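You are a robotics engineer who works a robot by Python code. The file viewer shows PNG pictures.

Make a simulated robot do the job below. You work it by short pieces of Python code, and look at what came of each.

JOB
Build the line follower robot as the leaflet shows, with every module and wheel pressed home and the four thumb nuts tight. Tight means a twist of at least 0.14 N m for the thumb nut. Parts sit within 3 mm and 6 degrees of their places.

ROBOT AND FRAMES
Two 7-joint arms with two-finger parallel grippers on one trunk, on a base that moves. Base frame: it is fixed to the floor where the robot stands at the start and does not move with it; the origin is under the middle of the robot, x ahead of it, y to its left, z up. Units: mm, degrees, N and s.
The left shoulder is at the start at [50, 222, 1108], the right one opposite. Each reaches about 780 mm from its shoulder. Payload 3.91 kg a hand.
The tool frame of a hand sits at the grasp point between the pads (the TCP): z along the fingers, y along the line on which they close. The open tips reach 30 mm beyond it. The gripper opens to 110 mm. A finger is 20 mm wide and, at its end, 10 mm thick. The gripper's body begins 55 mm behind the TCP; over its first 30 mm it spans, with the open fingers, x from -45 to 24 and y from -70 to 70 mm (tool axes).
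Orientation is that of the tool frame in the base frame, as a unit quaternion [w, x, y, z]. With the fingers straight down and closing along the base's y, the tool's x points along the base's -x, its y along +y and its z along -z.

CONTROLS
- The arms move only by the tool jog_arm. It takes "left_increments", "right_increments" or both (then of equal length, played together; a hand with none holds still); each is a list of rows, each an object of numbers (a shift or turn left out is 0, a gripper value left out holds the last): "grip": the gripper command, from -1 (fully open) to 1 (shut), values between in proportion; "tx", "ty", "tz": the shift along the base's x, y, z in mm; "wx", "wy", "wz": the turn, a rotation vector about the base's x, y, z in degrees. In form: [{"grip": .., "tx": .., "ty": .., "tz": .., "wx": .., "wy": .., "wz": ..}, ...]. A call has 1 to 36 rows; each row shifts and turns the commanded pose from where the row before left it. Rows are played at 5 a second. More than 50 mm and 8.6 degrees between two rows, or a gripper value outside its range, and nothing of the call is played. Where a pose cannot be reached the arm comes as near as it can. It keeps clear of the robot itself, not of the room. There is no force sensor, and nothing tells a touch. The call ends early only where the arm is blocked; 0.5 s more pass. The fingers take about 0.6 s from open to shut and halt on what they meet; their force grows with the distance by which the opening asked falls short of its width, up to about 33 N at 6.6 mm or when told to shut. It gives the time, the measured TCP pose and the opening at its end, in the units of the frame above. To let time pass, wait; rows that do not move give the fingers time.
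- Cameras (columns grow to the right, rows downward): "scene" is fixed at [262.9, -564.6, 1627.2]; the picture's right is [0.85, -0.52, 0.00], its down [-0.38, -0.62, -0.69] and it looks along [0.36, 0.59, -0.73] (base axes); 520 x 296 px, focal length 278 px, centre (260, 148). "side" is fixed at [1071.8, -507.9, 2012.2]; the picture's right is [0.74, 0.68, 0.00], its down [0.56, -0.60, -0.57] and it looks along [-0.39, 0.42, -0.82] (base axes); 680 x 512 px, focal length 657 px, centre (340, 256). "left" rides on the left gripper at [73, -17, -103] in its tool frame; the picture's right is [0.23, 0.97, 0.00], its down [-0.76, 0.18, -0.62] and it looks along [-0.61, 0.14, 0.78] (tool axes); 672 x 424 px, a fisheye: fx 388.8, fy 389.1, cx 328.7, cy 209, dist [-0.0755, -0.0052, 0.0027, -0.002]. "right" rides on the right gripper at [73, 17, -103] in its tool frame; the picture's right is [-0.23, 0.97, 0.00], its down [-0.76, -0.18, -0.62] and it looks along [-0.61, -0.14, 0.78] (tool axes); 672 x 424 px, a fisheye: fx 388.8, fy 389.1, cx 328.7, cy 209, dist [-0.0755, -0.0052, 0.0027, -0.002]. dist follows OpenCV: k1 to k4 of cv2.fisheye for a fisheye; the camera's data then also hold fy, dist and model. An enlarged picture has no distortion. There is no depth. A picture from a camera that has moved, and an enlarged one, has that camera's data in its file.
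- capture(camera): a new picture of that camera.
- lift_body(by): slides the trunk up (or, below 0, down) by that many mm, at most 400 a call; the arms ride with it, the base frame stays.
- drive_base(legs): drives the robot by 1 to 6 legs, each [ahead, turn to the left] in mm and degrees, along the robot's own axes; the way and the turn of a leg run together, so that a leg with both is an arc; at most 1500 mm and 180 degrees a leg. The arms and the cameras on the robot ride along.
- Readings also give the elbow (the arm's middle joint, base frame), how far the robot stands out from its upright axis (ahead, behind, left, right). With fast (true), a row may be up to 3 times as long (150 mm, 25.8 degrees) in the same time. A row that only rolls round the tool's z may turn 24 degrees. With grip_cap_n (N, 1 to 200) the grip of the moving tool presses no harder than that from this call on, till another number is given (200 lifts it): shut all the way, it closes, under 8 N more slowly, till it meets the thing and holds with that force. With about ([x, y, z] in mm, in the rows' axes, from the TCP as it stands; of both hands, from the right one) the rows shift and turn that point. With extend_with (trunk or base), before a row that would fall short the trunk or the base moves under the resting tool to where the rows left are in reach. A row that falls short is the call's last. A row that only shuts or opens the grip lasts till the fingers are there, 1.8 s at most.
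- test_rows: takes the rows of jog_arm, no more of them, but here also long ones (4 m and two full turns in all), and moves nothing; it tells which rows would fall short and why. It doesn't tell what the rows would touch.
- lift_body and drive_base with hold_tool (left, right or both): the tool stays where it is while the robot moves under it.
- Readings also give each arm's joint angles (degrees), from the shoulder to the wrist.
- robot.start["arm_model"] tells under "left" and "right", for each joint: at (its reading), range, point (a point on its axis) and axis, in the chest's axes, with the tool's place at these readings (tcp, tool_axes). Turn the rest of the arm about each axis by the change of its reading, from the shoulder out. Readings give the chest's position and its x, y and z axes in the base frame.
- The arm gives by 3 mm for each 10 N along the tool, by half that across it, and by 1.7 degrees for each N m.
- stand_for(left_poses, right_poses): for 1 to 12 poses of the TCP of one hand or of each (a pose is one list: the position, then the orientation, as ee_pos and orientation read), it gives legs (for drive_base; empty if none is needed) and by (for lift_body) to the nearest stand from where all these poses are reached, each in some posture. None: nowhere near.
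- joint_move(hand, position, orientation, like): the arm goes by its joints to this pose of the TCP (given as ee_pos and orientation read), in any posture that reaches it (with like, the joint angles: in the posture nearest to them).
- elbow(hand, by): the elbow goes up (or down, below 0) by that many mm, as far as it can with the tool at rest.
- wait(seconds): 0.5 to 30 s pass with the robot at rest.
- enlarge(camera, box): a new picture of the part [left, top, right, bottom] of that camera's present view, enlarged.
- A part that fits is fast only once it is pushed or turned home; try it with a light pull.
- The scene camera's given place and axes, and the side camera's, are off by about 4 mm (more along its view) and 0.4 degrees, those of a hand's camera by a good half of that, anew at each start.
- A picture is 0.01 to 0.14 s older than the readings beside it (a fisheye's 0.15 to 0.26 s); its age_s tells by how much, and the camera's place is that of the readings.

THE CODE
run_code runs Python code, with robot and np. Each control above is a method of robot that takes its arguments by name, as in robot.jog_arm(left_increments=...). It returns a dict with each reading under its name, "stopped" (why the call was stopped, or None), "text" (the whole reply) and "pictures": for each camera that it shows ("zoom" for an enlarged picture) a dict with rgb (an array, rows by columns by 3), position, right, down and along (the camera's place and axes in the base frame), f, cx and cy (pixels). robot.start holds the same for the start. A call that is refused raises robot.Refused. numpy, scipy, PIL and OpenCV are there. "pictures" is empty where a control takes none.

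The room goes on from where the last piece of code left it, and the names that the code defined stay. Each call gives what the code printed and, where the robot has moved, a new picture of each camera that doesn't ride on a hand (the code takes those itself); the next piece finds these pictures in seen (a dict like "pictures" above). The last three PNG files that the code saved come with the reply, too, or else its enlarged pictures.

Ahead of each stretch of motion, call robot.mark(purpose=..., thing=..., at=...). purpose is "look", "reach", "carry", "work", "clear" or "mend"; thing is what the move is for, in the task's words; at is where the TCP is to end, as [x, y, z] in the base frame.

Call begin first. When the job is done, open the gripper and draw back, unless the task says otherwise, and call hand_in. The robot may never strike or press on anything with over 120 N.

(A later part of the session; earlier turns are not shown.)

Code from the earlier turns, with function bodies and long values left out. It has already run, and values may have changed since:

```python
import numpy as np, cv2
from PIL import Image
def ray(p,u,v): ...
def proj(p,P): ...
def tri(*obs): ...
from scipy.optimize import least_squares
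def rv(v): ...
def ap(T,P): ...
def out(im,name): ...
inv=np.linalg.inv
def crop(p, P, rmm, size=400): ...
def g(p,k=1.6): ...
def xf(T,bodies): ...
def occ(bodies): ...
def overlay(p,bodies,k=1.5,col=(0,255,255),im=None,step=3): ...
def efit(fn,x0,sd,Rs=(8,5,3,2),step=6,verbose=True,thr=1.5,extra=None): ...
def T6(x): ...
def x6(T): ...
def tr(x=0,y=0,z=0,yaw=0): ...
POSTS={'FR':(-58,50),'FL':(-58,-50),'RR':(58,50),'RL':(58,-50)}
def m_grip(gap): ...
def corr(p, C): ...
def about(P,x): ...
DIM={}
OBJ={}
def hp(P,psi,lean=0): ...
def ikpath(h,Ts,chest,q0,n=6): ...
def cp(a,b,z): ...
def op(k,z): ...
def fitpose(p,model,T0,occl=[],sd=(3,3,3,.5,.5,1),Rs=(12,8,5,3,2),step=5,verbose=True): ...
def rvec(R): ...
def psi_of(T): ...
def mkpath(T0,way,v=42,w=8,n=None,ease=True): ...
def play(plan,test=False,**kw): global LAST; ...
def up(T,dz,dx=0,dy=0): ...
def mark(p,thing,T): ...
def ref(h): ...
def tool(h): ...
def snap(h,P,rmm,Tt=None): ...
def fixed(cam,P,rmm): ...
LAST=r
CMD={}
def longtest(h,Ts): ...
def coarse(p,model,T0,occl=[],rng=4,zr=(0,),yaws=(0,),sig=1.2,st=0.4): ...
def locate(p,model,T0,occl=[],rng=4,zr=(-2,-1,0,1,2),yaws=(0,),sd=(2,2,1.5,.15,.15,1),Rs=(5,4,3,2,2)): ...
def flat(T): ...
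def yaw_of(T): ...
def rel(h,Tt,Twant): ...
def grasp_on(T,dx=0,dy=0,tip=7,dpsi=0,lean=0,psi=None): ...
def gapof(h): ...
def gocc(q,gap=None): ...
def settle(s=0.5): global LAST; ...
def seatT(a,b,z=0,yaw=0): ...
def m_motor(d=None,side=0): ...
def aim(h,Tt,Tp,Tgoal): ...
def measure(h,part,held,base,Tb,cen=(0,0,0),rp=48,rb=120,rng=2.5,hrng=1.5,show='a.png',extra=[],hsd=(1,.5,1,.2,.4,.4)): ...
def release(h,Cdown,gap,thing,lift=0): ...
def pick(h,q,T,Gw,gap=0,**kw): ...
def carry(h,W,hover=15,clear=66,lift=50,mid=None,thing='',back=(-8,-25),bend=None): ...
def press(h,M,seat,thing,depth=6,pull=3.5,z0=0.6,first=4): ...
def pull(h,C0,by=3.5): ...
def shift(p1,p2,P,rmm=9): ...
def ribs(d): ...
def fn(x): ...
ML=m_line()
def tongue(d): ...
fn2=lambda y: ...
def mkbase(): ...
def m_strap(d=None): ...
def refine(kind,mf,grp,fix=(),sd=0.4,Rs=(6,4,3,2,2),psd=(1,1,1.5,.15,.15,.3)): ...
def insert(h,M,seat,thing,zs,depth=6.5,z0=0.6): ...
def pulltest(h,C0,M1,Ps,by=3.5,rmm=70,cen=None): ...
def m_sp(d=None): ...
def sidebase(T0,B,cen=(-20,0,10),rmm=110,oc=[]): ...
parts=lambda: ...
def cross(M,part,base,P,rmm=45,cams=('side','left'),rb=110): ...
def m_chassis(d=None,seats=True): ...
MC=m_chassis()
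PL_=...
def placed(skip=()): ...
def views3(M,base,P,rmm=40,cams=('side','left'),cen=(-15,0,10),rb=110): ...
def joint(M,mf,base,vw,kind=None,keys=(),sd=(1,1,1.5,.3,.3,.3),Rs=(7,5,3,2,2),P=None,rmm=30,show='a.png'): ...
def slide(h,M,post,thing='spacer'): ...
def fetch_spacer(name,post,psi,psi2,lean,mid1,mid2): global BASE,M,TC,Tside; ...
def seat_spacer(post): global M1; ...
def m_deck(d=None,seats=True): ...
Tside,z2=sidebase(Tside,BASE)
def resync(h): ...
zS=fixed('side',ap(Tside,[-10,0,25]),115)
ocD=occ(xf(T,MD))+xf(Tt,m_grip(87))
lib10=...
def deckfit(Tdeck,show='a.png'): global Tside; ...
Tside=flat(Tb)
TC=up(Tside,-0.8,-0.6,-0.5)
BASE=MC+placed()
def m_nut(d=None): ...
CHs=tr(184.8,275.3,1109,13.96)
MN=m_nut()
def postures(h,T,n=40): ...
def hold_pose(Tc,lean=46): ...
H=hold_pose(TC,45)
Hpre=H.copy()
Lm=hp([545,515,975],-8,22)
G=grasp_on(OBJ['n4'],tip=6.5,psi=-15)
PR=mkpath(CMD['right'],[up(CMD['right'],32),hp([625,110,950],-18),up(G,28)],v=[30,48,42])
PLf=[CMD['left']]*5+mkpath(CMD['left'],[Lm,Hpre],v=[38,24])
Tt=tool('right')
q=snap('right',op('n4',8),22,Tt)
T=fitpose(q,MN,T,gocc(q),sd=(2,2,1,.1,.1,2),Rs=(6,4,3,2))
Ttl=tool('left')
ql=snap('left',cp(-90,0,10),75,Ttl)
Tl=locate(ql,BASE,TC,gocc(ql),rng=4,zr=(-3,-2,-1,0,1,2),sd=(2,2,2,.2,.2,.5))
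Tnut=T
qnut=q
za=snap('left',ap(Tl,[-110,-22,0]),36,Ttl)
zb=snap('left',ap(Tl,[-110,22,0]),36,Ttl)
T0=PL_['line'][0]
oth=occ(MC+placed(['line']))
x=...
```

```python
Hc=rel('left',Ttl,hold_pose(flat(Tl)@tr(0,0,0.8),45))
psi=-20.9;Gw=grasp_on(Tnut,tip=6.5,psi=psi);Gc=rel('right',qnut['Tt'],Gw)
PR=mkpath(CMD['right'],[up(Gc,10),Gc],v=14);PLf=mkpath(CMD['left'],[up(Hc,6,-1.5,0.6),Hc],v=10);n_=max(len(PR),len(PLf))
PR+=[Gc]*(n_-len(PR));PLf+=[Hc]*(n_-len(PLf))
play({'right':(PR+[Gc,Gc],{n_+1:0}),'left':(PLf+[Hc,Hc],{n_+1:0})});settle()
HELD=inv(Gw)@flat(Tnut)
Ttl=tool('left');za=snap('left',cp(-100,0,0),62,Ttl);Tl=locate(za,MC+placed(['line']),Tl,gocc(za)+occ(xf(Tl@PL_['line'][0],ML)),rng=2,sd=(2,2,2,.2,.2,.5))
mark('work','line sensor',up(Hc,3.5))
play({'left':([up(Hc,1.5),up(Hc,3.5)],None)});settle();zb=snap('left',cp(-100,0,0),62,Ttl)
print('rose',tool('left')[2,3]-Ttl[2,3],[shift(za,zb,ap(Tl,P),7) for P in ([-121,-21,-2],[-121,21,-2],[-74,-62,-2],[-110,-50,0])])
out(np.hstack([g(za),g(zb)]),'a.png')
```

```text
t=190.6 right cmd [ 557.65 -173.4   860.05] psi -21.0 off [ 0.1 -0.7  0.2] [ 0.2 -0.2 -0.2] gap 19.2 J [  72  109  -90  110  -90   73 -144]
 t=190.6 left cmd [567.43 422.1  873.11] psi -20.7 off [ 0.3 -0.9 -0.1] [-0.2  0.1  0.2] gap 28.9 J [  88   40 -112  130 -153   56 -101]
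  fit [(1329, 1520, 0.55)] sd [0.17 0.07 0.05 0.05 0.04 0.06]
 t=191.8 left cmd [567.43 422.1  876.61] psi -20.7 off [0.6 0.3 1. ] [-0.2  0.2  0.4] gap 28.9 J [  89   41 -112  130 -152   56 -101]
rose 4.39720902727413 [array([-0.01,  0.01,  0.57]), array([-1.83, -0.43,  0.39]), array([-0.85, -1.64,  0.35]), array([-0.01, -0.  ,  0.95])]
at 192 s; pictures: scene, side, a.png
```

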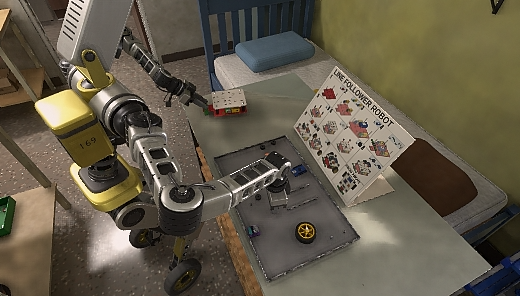

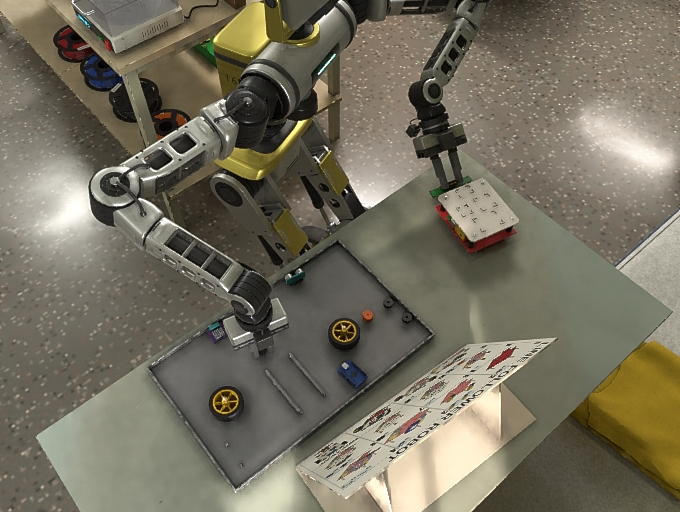

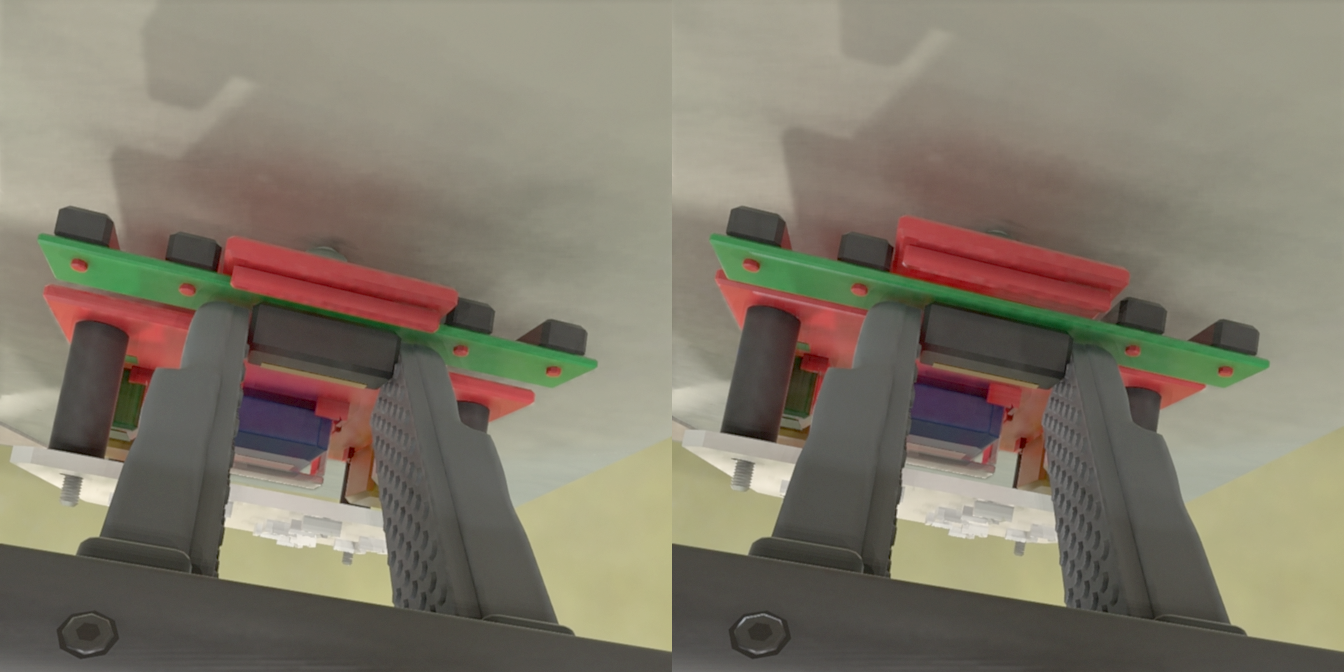

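```python
import os,glob,json
fs=sorted(glob.glob('*_zoom.png'),key=lambda f:int(f.split('_')[0]));print(len(fs),fs[-3:],os.listdir('.')[:8])
for f in fs[-45:]:
    im=Image.open(f)
    if im.size==(680,512): print(f,str(im.info)[:230])
```

```text
0 [] ['l1.png', 'leafm.png', 'now.json', '.link', 'lib9.py', 'lib3.py', 'leaf.png', 'l2.png']
at 192 s; pictures: none, as the robot has not moved
```

```python
TCo=up(tr(678.73,365.2,840.55,-19.76),-0.8,-0.3,-0.6)
zo=fixed('side',ap(TCo,[-10,0,30]),115)
Pm=np.array([[-58,50,47],[58,50,47],[58,-50,47],[72,63,-1],[72,-63,-1],[-58,50,0],[58,-50,0]]);U=np.array([(474,121),(670,339),(414,496),(736,420),(420,614),(487,195),(429,566)])*680/892
To=tr(678.76,364.84,840.55,-20.06)
def f(x):
    T_=To@T6(x);ft=ap(T_,[[62,-40,-17],[-108,0,-17]])[:,2]-(840.55-17)
    return np.r_[(proj(zo,ap(T_,Pm))-U).ravel()/1.5,ft/0.5]
s=least_squares(f,[0,0,5,10,0,0]);Tm_=To@T6(s.x);print(s.x,np.round(s.fun,1))
Td=hp([609.84-0.6+0.6,336.37-1+0.5,889.2+18.4+0.8],-19.8)@inv(hp([0,0,0],0))@tr(-3,-0.3,-31.4)
for nm,P in [('FL post tip',[[-58,-50,47]]),('strap',[[a_,b_,22.8] for a_ in(-8,8) for b_ in(-22,22)]),('blue',[[-24,41,19.2],[-24,59,19.2],[2,41,22]]),('green',[[-24,-41,19.2],[2,-41,22]]),('batt',[[-30,14,19]]),('spFL',[[-58,-43,34.6]])]:
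    print(nm,np.round(ap(inv(Td)@Tm_,P)+[0,0,4],1).tolist())
print('sensor block',ap(Tm_,[[-111,-52,-6],[-103,-52,-6]])[:,2],'plate corner',ap(Tm_,[-74,-63,-4])[2],'table',840.55-22)
```

```text
[-6.02  5.68  6.25 15.9  -3.91 -0.44] [-0.2 -2.4  0.1 -0.5 -0.  -0.5 -0.1  1.5  0.1  1.5 -0.1 -0.3  0.2  0.4  0.2 -0.4]
FL post tip [[-9.2, -3.1, 1.4]]
strap [[42.4, 29.4, -10.9], [42.5, 71.7, 1.2], [58.4, 29.1, -9.8], [58.5, 71.4, 2.2]]
blue [[26.9, 91.3, 1.9], [26.9, 108.6, 6.8], [52.6, 90.0, 6.3]]
green [[26.7, 12.4, -20.6], [52.4, 11.1, -16.2]]
batt [[20.8, 65.5, -6.1]]
spFL [[-8.3, 7.0, -8.6]]
sensor block [819.44 819.97] plate corner 820.7995356617765 table 818.55
at 192 s; pictures: 515_zoom.png
```

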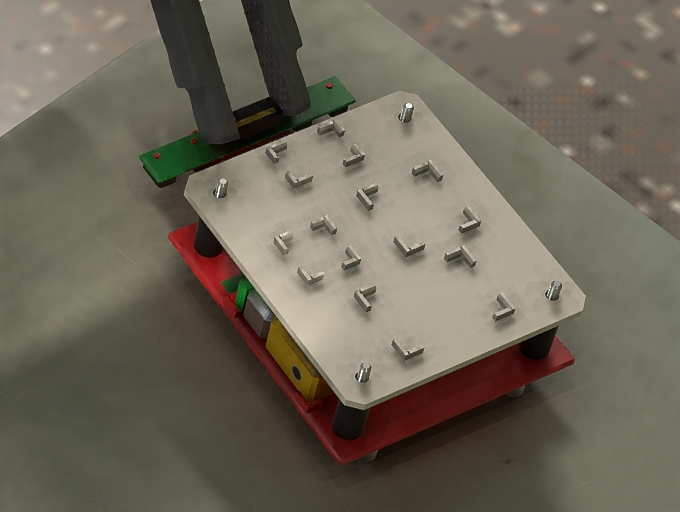

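```python
mark('mend','line sensor',up(Hc,10))
play({'left':([up(Hc,7),up(Hc,10)],None)});settle()
lib10+=r'''
def linefit(dz,show='a.png'):
    Ttl=tool('left');zl=snap('left',cp(-100,0,0),66,Ttl);zs=fixed('side',ap(Tside,[-100,0,5]),66);zw=fixed('side',ap(Tside,[-20,0,20]),110)
    B0=MC+placed(['line']);R_=PL_['line'][0]@tr(0,0,dz);og=xf(Ttl,m_grip(gapof('left')));ogs=xf(Tside@inv(Tl)@Ttl,m_grip(gapof('left')))
    Ts=coarse(zw,B0,Tside,ogs,2,(0,));Tl_=coarse(zl,B0,Tl,og+occ(xf(Tl@R_,ML)),2,(-2,-1,0,1,2));R_=inv(Ts)@coarse(zs,ML,Ts@R_,ogs+occ(xf(Ts,B0)),2,(0,))
    def fn(x):
        B=B0+xf(R_@T6(x[:6]),ML);A=xf(Ts@T6(x[6:12]),B)+ogs;return [(zs,A),(zw,A),(zl,xf(Tl_@T6(x[12:]),B)+og)]
    x=efit(fn,np.zeros(18),[2,2,2,.3,.3,.5]+[1,1,.3,.1,.1,.5]+[2,2,2,.2,.2,.3],Rs=(6,4,3,2,2),step=4);R_=R_@T6(x[:6]);V=fn(x)
    print('sensor in chassis',x6(R_),'side',x6(Ts@T6(x[6:12])))
    if show: out(np.hstack([cv2.resize(overlay(*V[0]),(892,672)),overlay(*V[2])]),show)
    return R_,Tl_@T6(x[12:]),Ttl
'''
open('lib10.py','w').write(lib10); exec(lib10)
R_,Tl,Ttl=linefit(10.5)
```

```text
t=193.1 left cmd [567.43 422.1  883.11] psi -20.7 off [-0.  -1.1 -0.4] [-0.2  0.2  0.4] gap 28.9 J [  90   41 -112  131 -151   56 -101]
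  fit [(1723, 1819, 0.31), (2297, 2385, 0.37), (2136, 2400, 0.64)] sd [0.09 0.08 0.05 0.08 0.23 0.09 0.16 0.16 0.25 0.04 0.04 0.03 0.15 0.07 0.05 0.05 0.04 0.05]
sensor in chassis [-107.26    0.56    5.5     0.45    0.01    0.21] side [682.7  378.73 840.24   0.07  -0.43 -20.85]
at 194 s; pictures: scene, side, a.png
```

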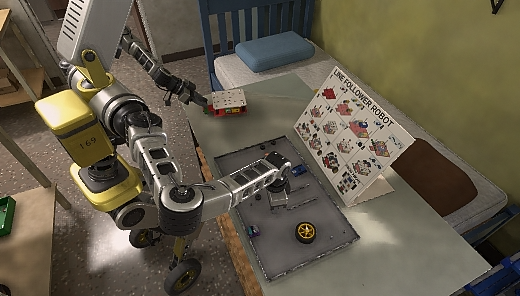

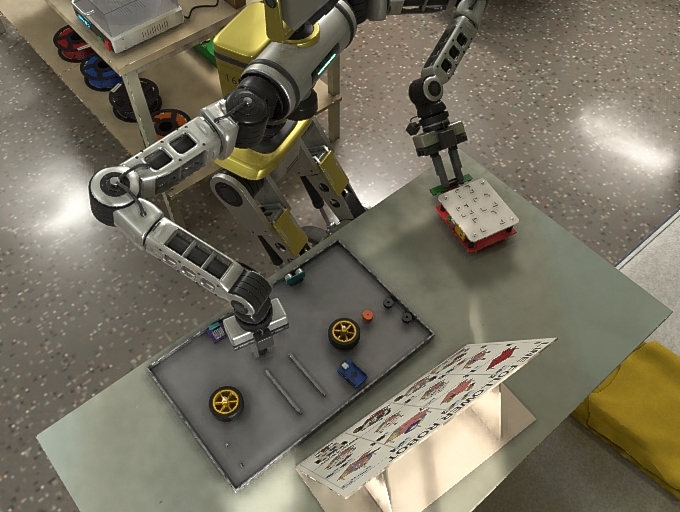

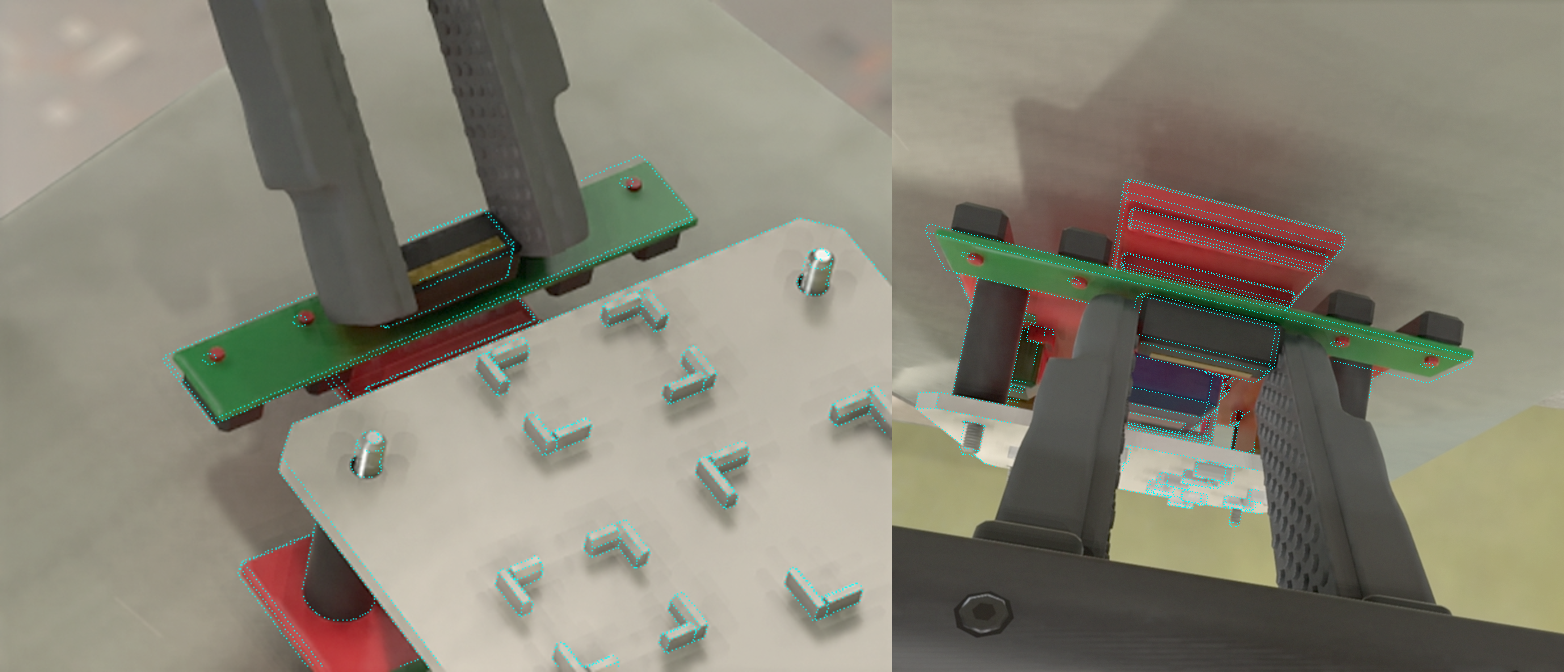

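```python
zl=snap('left',cp(-100,0,0),66,Ttl);zs=fixed('side',ap(Tside,[-100,0,5]),66)
Ts=tr(682.7,378.73,840.24)@T6([0,0,0,0.07,-0.43,-20.85])
A=corr(zs,inv(Ts));Bq=corr(zl,inv(Tl))
def led(p,u0):
    u0=np.array(u0);im=p['rgb'].astype(float);x0,y0=(u0-10).astype(int);w=np.clip(im[y0:y0+21,x0:x0+21,0]-im[y0:y0+21,x0:x0+21,1]-10,0,30);Y,X=np.mgrid[0:21,0:21];return x0+(w*X).sum()/w.sum(),y0+(w*Y).sum()/w.sum()
for s_,l_ in [((217,355),(84,258)),((306,318),(187,282)),((633,184),(540,360))]:
    print(tri((A,*led(zs,np.array(s_)*680/892)),(Bq,*led(zl,l_))))
print('seated dots would be at',ap(PL_['line'][0],[[-3.86,y,8.0] for y in(-48,-27.5,48)]))
```

```text
(array([-110.78,  -47.19,   14.11]), [0.07, 0.07])
(array([-111.01,  -26.94,   14.19]), [0.21, 0.21])
(array([-111.25,   48.55,   14.19]), [0.34, 0.34])
seated dots would be at [[-111.1   -47.89    2.15]
 [-111.06  -27.39    2.15]
 [-110.92   48.11    2.15]]
at 194 s; pictures: 523_zoom.png, 524_zoom.png
```

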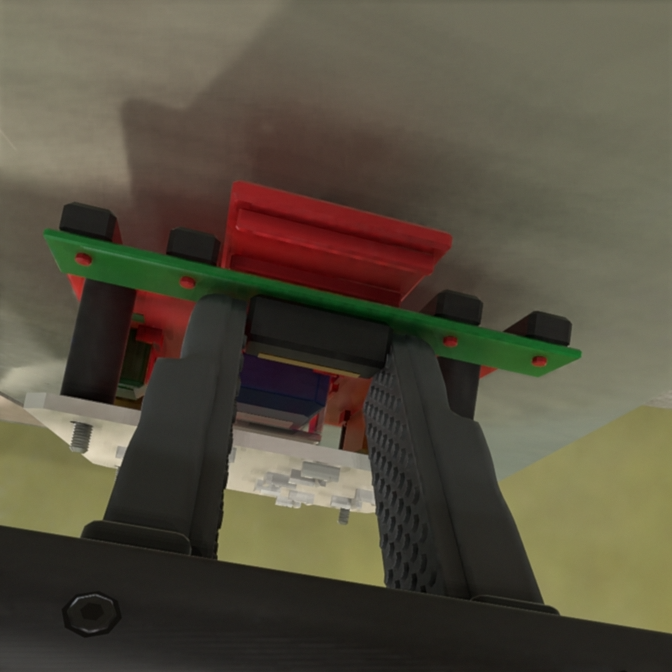

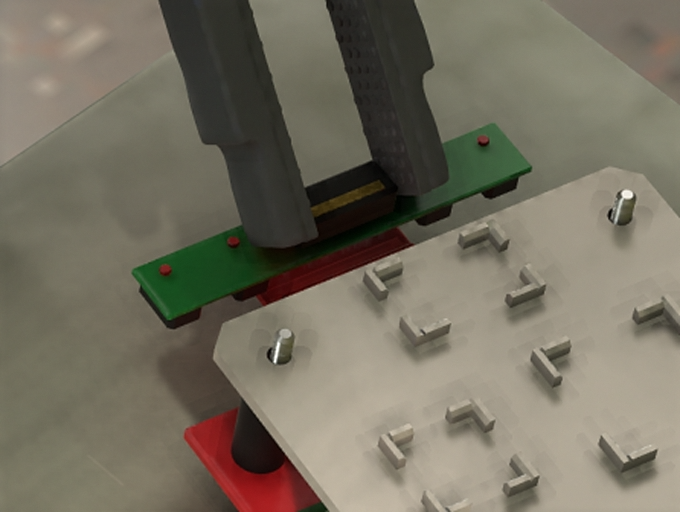

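```python
ah=Tside[:3,0].copy();bh=Tside[:3,1].copy()
C0l=CMD['left'].copy();C0l=about(ap(C0l,[0,0,31]),[0,0,0,0,0,-0.3])@C0l;C0l[:3,3]+=-0.55*bh+[0,0,-11]
mark('mend','line sensor',C0l)
def pz(z): return tr(*(ah*max(0,-z)*0.3))@up(C0l,z)
play({'left':([pz(z) for z in (8,5,2.5,0.5,-1.5,-3.5,-5.5,-6)],None)});settle()
Ttl=tool('left');za=snap('left',cp(-100,0,0),62,Ttl)
play({'left':([pz(z) for z in (-2,1,3)],None)});settle();zb=snap('left',cp(-100,0,0),62,Ttl)
print('rose',tool('left')[2,3]-Ttl[2,3],[shift(za,zb,ap(Tl,P),7) for P in ([-121,-21,-2],[-121,21,-2],[-74,-62,-2],[-110,-50,0])])
out(np.hstack([g(za),g(zb)]),'a.png')
```

```text
t=195.2 left cmd [568.96 421.05 866.11] psi -21.0 off [-0.3 -0.7  4.9] [-0.2  0.1  0.1] gap 28.9 J [  88   40 -112  130 -154   55 -101]
 t=196.7 left cmd [567.28 421.69 875.11] psi -21.0 off [ 0.2 -0.2 -1.3] [-0.   0.6 -0. ] gap 28.9 J [  90   40 -113  130 -152   55 -101]
rose 2.3776956649036265 [array([-0.01, -0.  ,  0.98]), array([-0.01, -0.01,  0.99]), array([ 0.  , -0.03,  0.98]), array([-0.01, -0.  ,  0.99])]
at 197 s; pictures: scene, side, a.png
```

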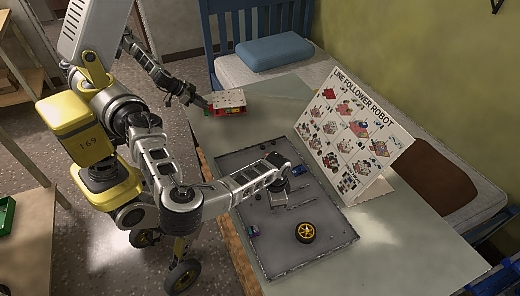

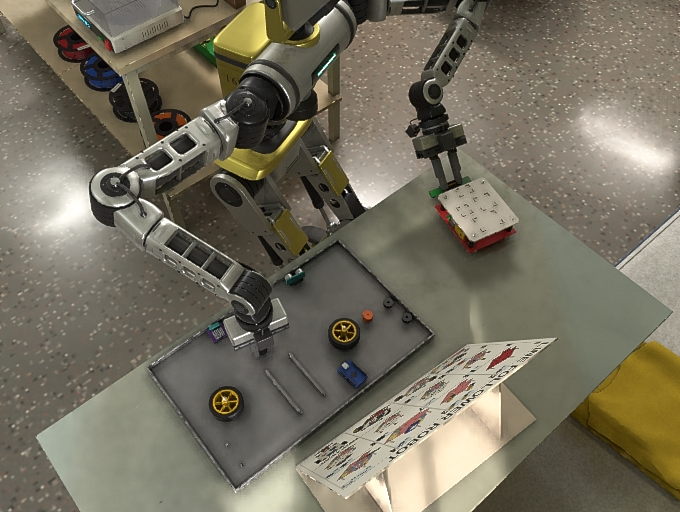

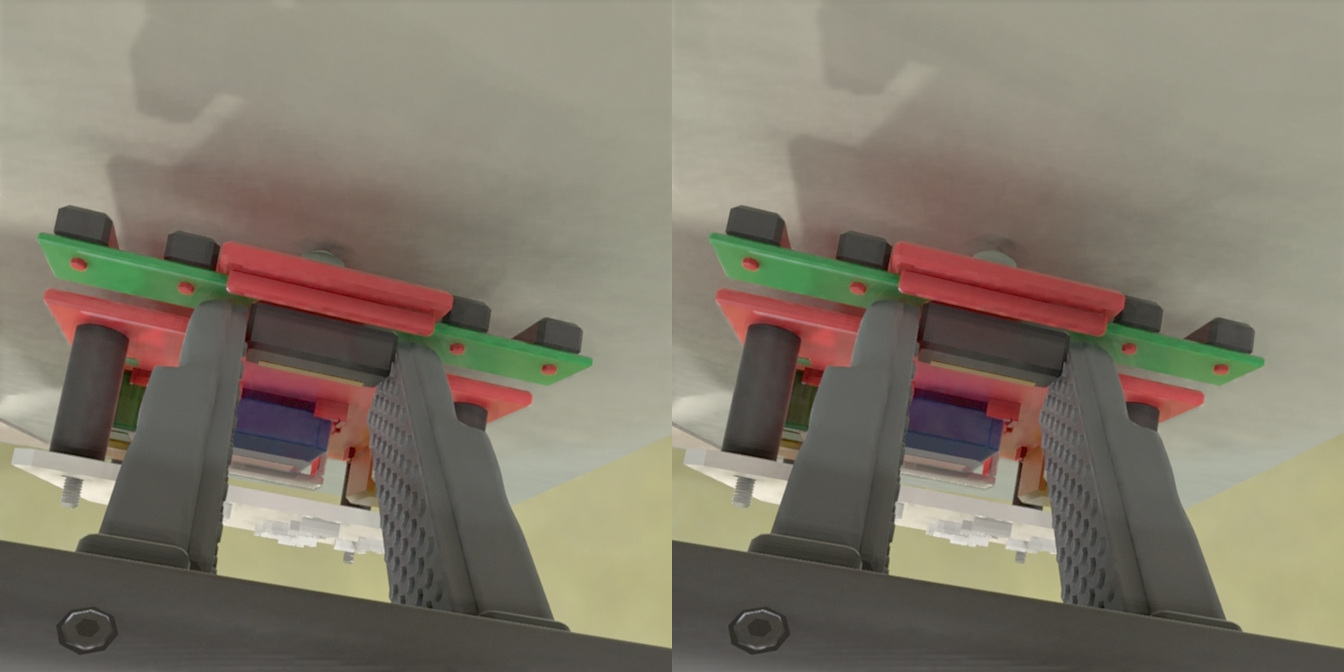

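```python
B0=MC+placed(['line'])
def dots(p,T0,oc):
    T_=locate(p,B0,T0,oc,rng=2,zr=(-3,-2,-1,0,1,2,3),sd=(2,2,2,.5,.8,.5),Rs=(4,3,2,2));c=corr(p,inv(T_));o=[]
    for y in (-48,-27.5,27.5,48):
        u=led(p,led(p,proj(c,[-111,y,3])));d=ray(c,*u);o.append((c['position']+d*(-111-c['position'][0])/d[0])[1:])
    return np.round(o,2).tolist()
T_loose=tr(681.12,377.19,841.45)@T6([0,0,0,0.14,0.19,-20.78])
print('loose  ',dots(ql,T_loose,gocc(ql,46)+occ(xf(T_loose@PL_['line'][0],ML))))
print('latched',dots(za,Tl,gocc(za)+occ(xf(Tl@PL_['line'][0],ML))))
# strap and motors before and after the tilt, side camera only, same procedure
def partsin(p,T0,oc,ks):
    Bx=MC+placed(['deck']);T_=locate(p,MC,T0,oc+occ(xf(T0,placed(['deck']))),rng=1,zr=(0,),sd=(2,2,.01,.01,.01,.5),Rs=(3,2,2));o={}
    for k in ks:
        R0_,m=PL_[k];oth=occ(MC+placed([k,'deck']))
        x=efit(lambda x:[(p,xf(T_,xf(R0_@tr(*x),m)+oth)+oc)],np.zeros(4),(1,1,.01,1),Rs=(4,3,2,2),step=3,verbose=False);o[k]=np.round(x[[0,1,3]],2)
    return o
print(partsin(z2,tr(678.76,364.84,840.55,-20.06),[],('gm','bm','batt','strap')))
print(partsin(zS,tr(681.3,379.03,840.55,-20.64),ocD,('gm','bm','batt','strap')))
```

```text
fit [(1730, 1910, 0.57)] sd [0.19 0.07 0.06 0.06 0.05 0.07]
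loose   [[-47.71, 4.13], [-27.59, 4.06], [27.48, 3.91], [47.68, 3.86]]
  fit [(1301, 1491, 0.55)] sd [0.18 0.07 0.05 0.05 0.04 0.06]
latched [[-47.69, 2.8], [-27.49, 2.8], [27.52, 2.86], [47.59, 2.9]]
  fit [(1021, 1081, 0.41)] sd [0.06 0.06 0.01 0.01 0.01 0.06]
{'gm': array([-0.09, -0.03,  0.  ]), 'bm': array([0.04, 0.14, 0.11]), 'batt': array([0.02, 0.05, 0.08]), 'strap': array([-0.01,  0.18,  0.04])}
  fit [(561, 616, 0.28)] sd [0.08 0.08 0.01 0.01 0.01 0.08]
{'gm': array([-0.07, -0.09,  0.4 ]), 'bm': array([0.06, 0.04, 0.26]), 'batt': array([-0.21, -0.54, -0.17]), 'strap': array([0.09, 0.21, 0.12])}
at 197 s; pictures: none, as the robot has not moved
```

```python
import os,glob,inspect
print(LAST['text'])
print({h:(np.round(CMD[h][:3,3],1),psi_of(CMD[h])) for h in CMD}, C0l[:3,3])
print({k:x6(v[0]) for k,v in PL_.items()})
print(x6(HELD),x6(Tnut),DIM['nut'])
```

```text
time_s: 197.2
left_ee_pos: [567.5, 421.4, 874.1]
left_orientation: [0.369, 0.167, 0.911, -0.071]
left_finger_gap: 28.9
left_joint angles: [89.9, 40.2, -113.3, 130.2, -151.6, 54.8, -100.8]
left_elbow: [372.1, 732.3, 1101.2]
right_ee_pos: [558.3, -172.6, 861.0]
right_orientation: [0.002, 0.184, 0.983, 0.002]
right_finger_gap: 19.2
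right_joint angles: [72.5, 108.8, -89.3, 109.8, -89.9, 73.0, -143.8]
right_elbow: [284.3, -226.0, 1132.4]
trunk travel left (down, up): [-351.0, 132.0]
robot x, y, heading: [187.1, 276.4, 14.2]
stands out: [442.0, 293.0, 468.0, 584.0]
chest position: [185.3, 275.3, 1110.8]
chest axes: [[0.9705, 0.2413, -0.0002], [-0.2413, 0.9705, 0.0], [0.0002, 0.0001, 1.0]]
{'left': (array([567.3, 421.7, 875.1]), -20.98476336260617), 'right': (array([ 557.6, -173.4,  860. ]), -20.973869476434288)} [567.28 421.69 872.11]
{'gm': array([  7.97, -49.97,   0.09,   0.  ,   0.  ,  -0.12]), 'bm': array([ 7.92, 49.95,  0.02,  0.  ,  0.  ,  0.  ]), 'batt': array([-0.08,  0.22, -0.14,  0.  ,  0.  ,  0.07]), 'line': array([-107.15,    0.1 ,   -5.85,    0.  ,    0.  ,   -0.1 ]), 'strap': array([-0.13, -0.09,  0.51,  0.  ,  0.  ,  0.08]), 'spFL': array([-58.4, -49.9,   0. ,   0. ,   0. ,   0. ]), 'spFR': array([-58.,  50.,   0.,   0.,   0.,   0.]), 'spRL': array([ 58., -50.,   0.,   0.,   0.,   0.]), 'spRR': array([58., 50.,  0.,  0.,  0.,  0.]), 'deck': array([ 0. ,  0. , 38.6,  0. ,  0. ,  0. ])}
[ -0.    -0.    36.5   68.88 166.3    0.  ] [ 556.66 -172.56  823.82   -0.01   -0.     24.1 ] {'r': 10.701324796360531, 'd': 1.1249148133798996, 'k': 0.6001492887246775, 'h': 11.635043442055212, 'ri': 2.829970652877952, 'z0': 2.6542755659160573}
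at 197 s; pictures: none, as the robot has not moved
```

```python
a=robot.capture(camera='side')['pictures']['side'];b=robot.capture(camera='scene')['pictures']['scene']
out(cv2.resize(a['rgb'],None,fx=1.6,fy=1.6,interpolation=cv2.INTER_CUBIC),'a.png')
out(np.hstack([ref('left')['rgb'],ref('right')['rgb']]),'b.png')
out(g(fixed('side',ap(Tside,[-20,0,20]),130),1.3),'c.png')
```

```text
at 197 s; pictures: a.png, b.png, c.png
```

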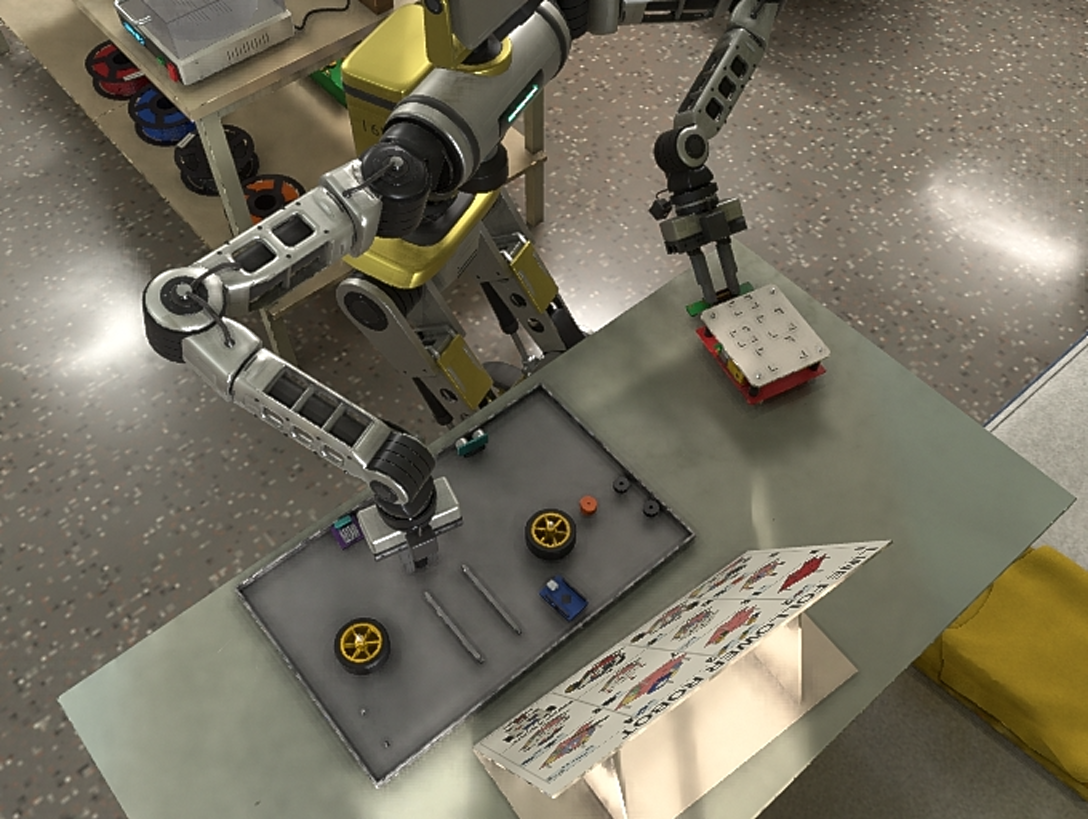

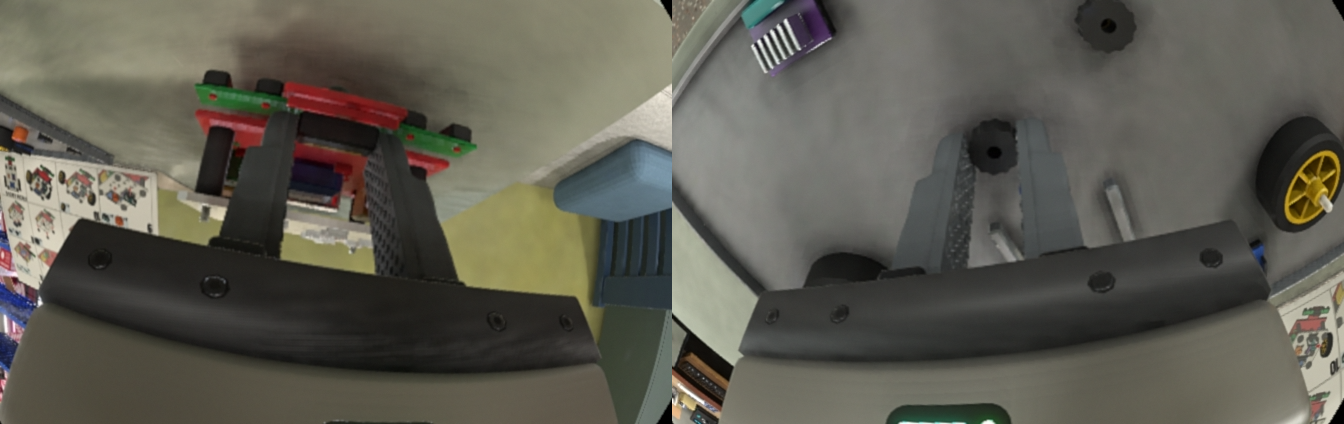

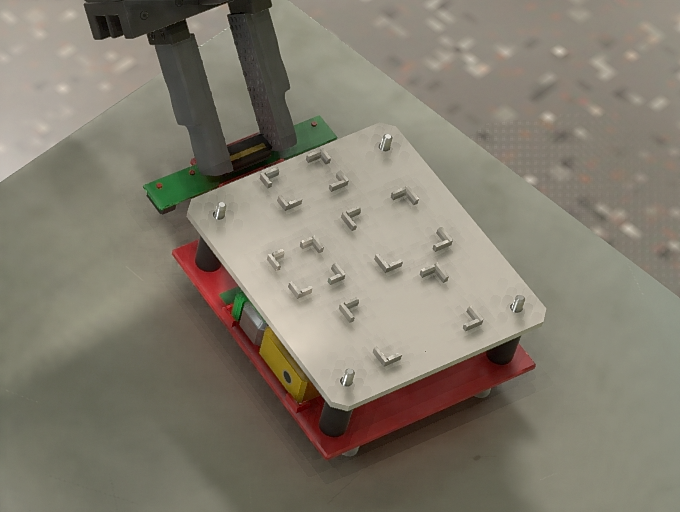

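```python
def postW(post,z,psi,Tc=None):
    Tc=TC if Tc is None else Tc
    return hp(ap(Tc,[*POSTS[post],z])+[0,0,HELD[2,3]],psi)
def carrypath(h,W,lift=55,clear=45,back=(-5,-22),mid=None,bend=None,v=(35,46,46,26)):
    A=up(CMD[h],lift);Bv=up(W,clear,*back);w=rvec(W[:3,:3]@A[:3,:3].T) if bend is None else np.array(bend,float)
    Md=np.eye(4);Md[:3,:3]=rv(w/2)@A[:3,:3];Md[:3,3]=(A[:3,3]+Bv[:3,3])/2 if mid is None else [mid[0],mid[1],0];Md[2,3]=max(A[2,3],Bv[2,3])+8
    Bv[:3,:3]=rv(-w*0.03)@Bv[:3,:3]
    return mkpath(CMD[h],[A,Md,Bv,W],v=list(v))
W=postW('RL',47+9,50);print(W[:3,3])
Ts=carrypath('right',W,clear=22,lift=60);print(len(Ts),np.round([t[:3,3] for t in Ts]))
play({'right':(Ts,None)},test=True)
for q_,e in ikpath('right',[CMD['right']]+Ts,CHs,LAST['right_joint angles'],n=1)[::3]: print(np.round(q_),round(e,2))
print(np.round(q_))
```

```text
[718.81 311.03 932.23]
19 [[ 558. -173.  873.]
 [ 558. -173.  899.]
 [ 558. -173.  920.]
 [ 561. -164.  931.]
 [ 569. -139.  940.]
 [ 581. -103.  948.]
 [ 596.  -61.  954.]
 [ 611.  -16.  959.]
 [ 625.   27.  962.]
 [ 638.   64.  962.]
 [ 651.  101.  962.]
 [ 664.  140.  962.]
 [ 678.  179.  961.]
 [ 691.  217.  959.]
 [ 702.  250.  958.]
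 [ 711.  277.  956.]
 [ 716.  297.  951.]
 [ 718.  307.  938.]
 [ 719.  311.  932.]]
19 rows: every row is in reach
[  73.  109.  -87.  110.  -89.   76. -144.] 0.0
[  76.  110.  -78.  112.  -86.   87. -148.] 0.0
[  78.   95.  -71.  118.  -86.   95. -143.] 0.02
[  80.   70.  -70.  114.  -89.  101. -138.] 0.02
[  83.   46.  -73.  100.  -93.  103. -144.] 0.02
[  85.   27.  -76.   81.  -96.  101. -158.] 0.01
[  84.   20.  -78.   73.  -98.   98. -164.] 0.0
[  84.   20.  -78.   73.  -98.   98. -164.]
at 197 s; pictures: scene, side
```

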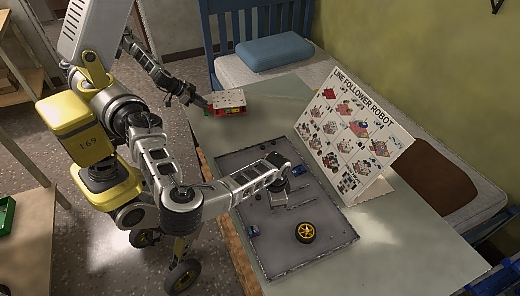

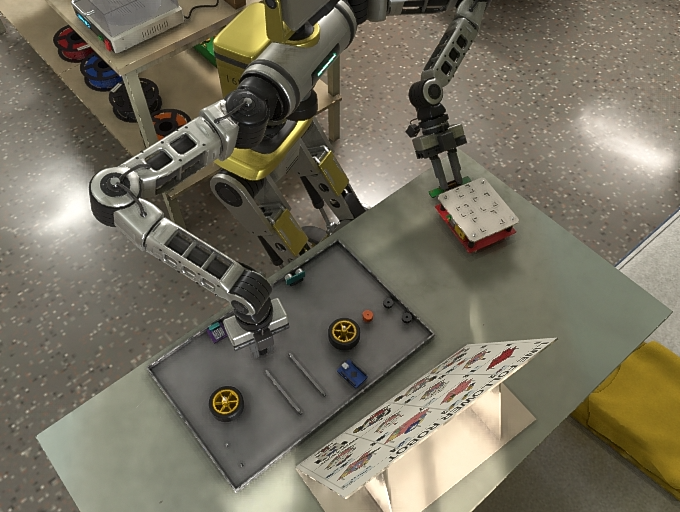

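```python
mark('carry','thumb nut',W)
play({'right':(Ts,None),'left':([pz(1.5),pz(0)],None)});settle()
BASE=MC+placed();Tside,zs=sidebase(Tside,BASE,oc=xf(tool('left'),m_grip(gapof('left')))+xf(tool('right'),m_grip(gapof('right'))));TC=up(Tside,-0.8,-0.6,-0.5)
M=measure('right',MN,HELD,BASE,TC,cen=(25,-20,38),rp=36,rb=95,hrng=1.0,hsd=(1,.5,1,.5,.5,3))
```

```text
t=201.5 right cmd [718.81 311.03 932.23] psi 50.0 off [ 1.  -0.5  0.7] [ 0.3 -0.4  0.1] gap 19.6 J [  84   20  -77   74  -99   98 -164]
 t=201.5 left cmd [567.28 421.69 872.11] psi -21.0 off [-1.6  0.6  1.1] [-0.   0.3  0.1] gap 28.9 J [  90   40 -113  130 -152   55 -100]
  fit [(1202, 1387, 0.44)] sd [0.06 0.06 0.01 0.02 0.02 0.06]
side [682.28 378.87 840.53   0.    -0.   -20.56]
  fit [(159, 161, 0.41)] sd [0.12 0.19 0.35 0.34 0.36 0.44]
  fit [(1807, 2003, 0.48), (528, 618, 0.31)] sd [0.03 0.04 0.07 0.04 0.05 0.03]
base [681.86 377.33 840.65   0.05   0.38 -20.63] part in tool [  0.74  -0.21  36.24   0.08   0.03 -45.26] 
part in base [ 58.48 -50.33  55.72  -0.31  -0.69 115.84]
at 202 s; pictures: scene, side, a.png
```

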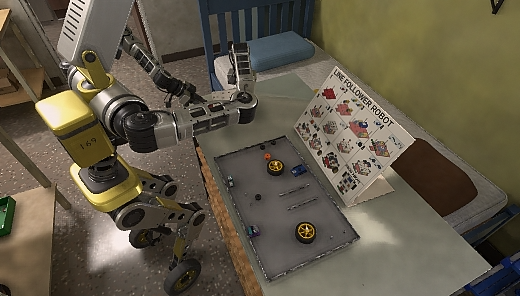

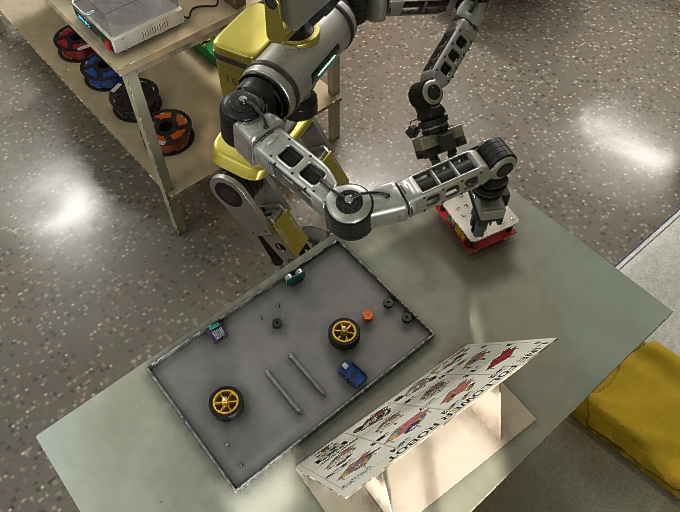

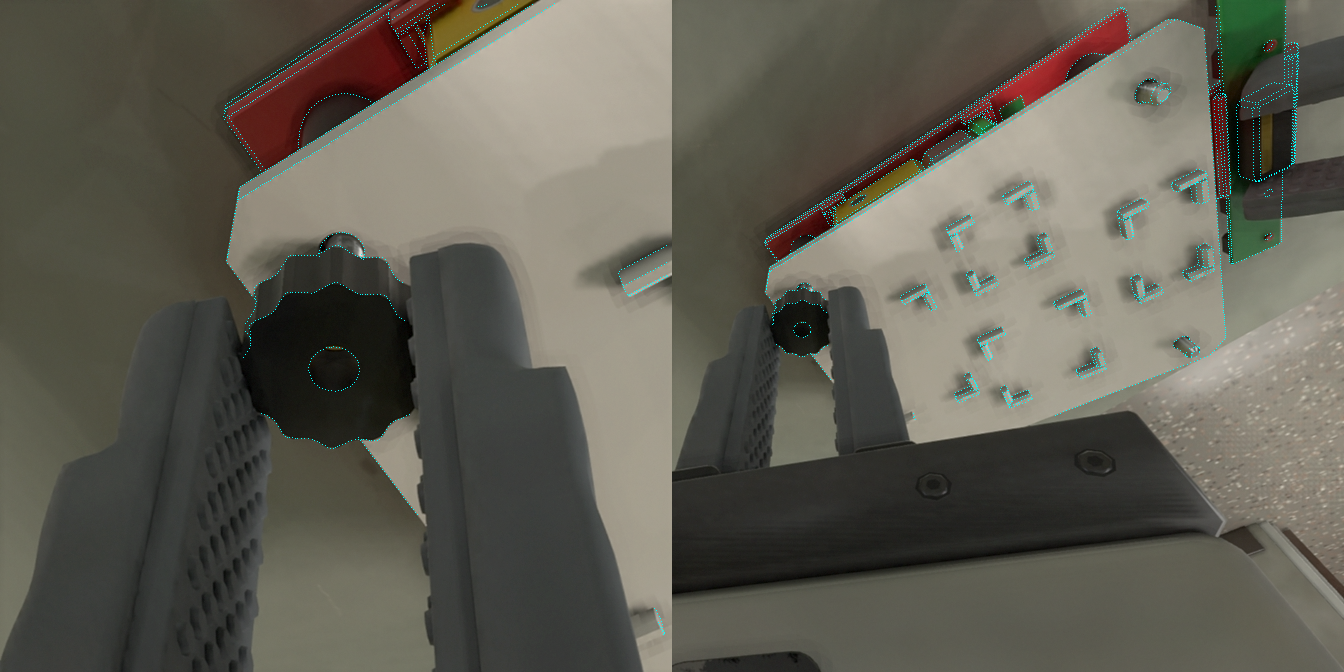

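```python
M['part']=MN;vw=views3(M,BASE,[58,-50,55],cams=('side',));joint(M,lambda d:MN,BASE,vw,sd=(1,1,1.5,.3,.3,.5),P=[58,-50,55],rmm=25)
out(np.hstack([g(crop(vw[0][0],ap(vw[0][1],[58,-50,55]),25,600),1.6),g(crop(M['q'],M['Tp'][:3,3],18,600),2.5)]),'b.png')
```

```text
fit [(255, 263, 0.41), (47, 49, 0.8)] sd [0.07 0.09 0.17 0.23 0.24 0.28]
change [-0.01 -0.02 -0.04 -0.01  0.03 -0.03] part in base [ 58.5  -50.33  55.69  -0.34  -0.69 115.81] in tool [ 0.73 -0.23 36.27]
at 202 s; pictures: a.png, b.png
```

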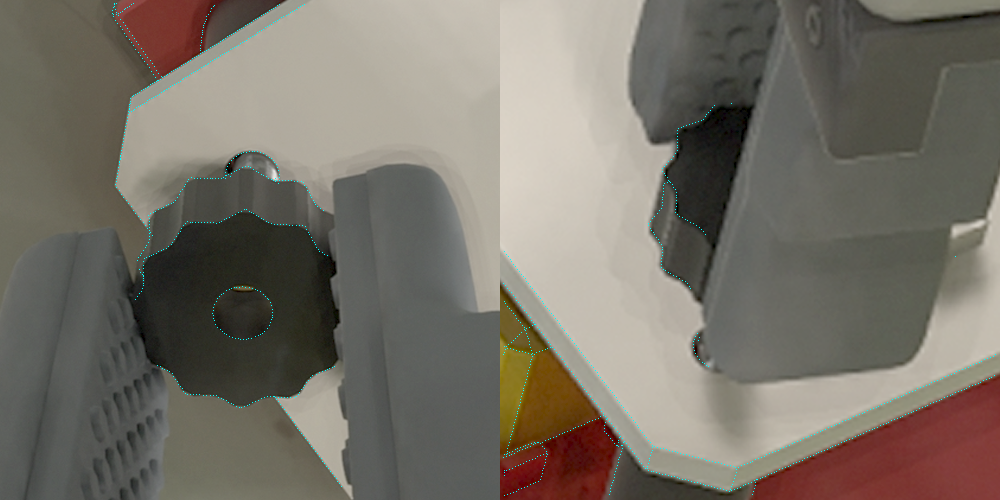

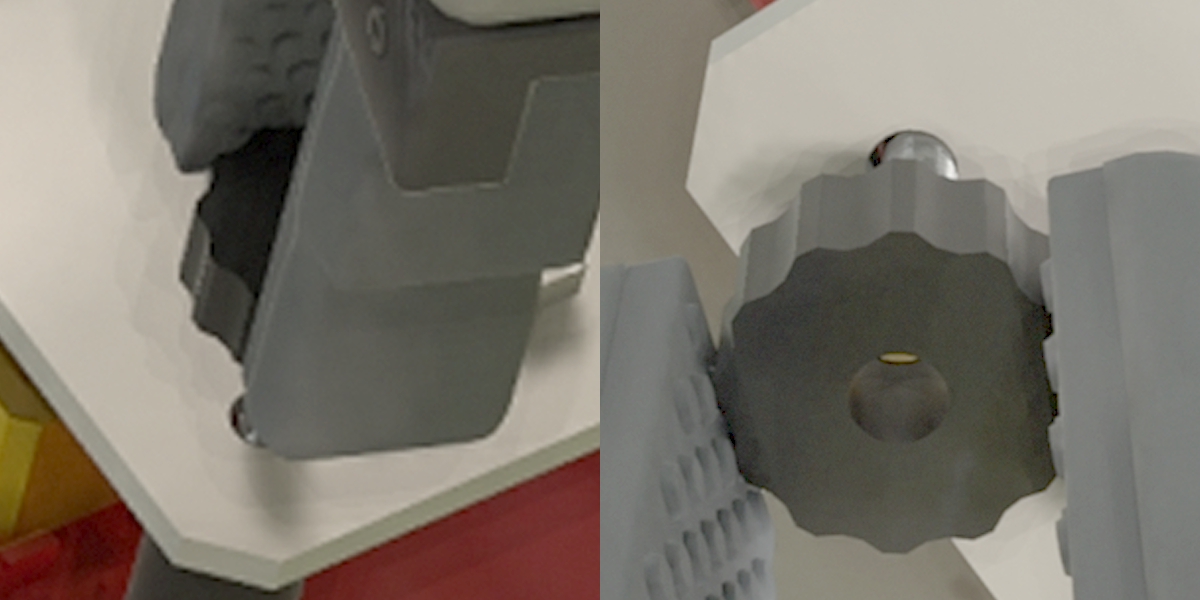

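```python
def nutgoal(M,post,z):
    Tg=M['Tp'].copy();Tg[:3,3]=ap(M['Tb'],[*POSTS[post],z]);return aim('right',M['Tt'],M['Tp'],Tg)
C0=nutgoal(M,'RL',47);mark('carry','thumb nut',up(C0,-3))
play({'right':([up(C0,z) for z in (5,2,0,-1.5,-3)],None)});settle()
M1=measure('right',MN,M['held'],BASE,M['Tb'],cen=(25,-20,38),rp=36,rb=95,hrng=0.5,hsd=(1,.5,1,.5,.5,3))
```

```text
t=203.4 right cmd [718.4  311.54 920.55] psi 50.0 off [ 0.2 -0.  -1. ] [ 0.4 -0.2  0.1] gap 19.6 J [  82   20  -78   74 -100   97 -164]
  fit [(156, 159, 0.49)] sd [0.13 0.2  0.37 0.35 0.37 0.48]
  fit [(1683, 1853, 0.44), (662, 743, 0.57)] sd [0.03 0.04 0.08 0.04 0.05 0.03]
base [681.58 378.63 840.39   0.38   0.37 -20.53] part in tool [  0.55  -0.27  36.51   0.21  -0.02 -45.12] 
part in base [ 58.25 -49.88  43.95  -0.67  -0.53 115.61]
at 204 s; pictures: scene, side, a.png
```

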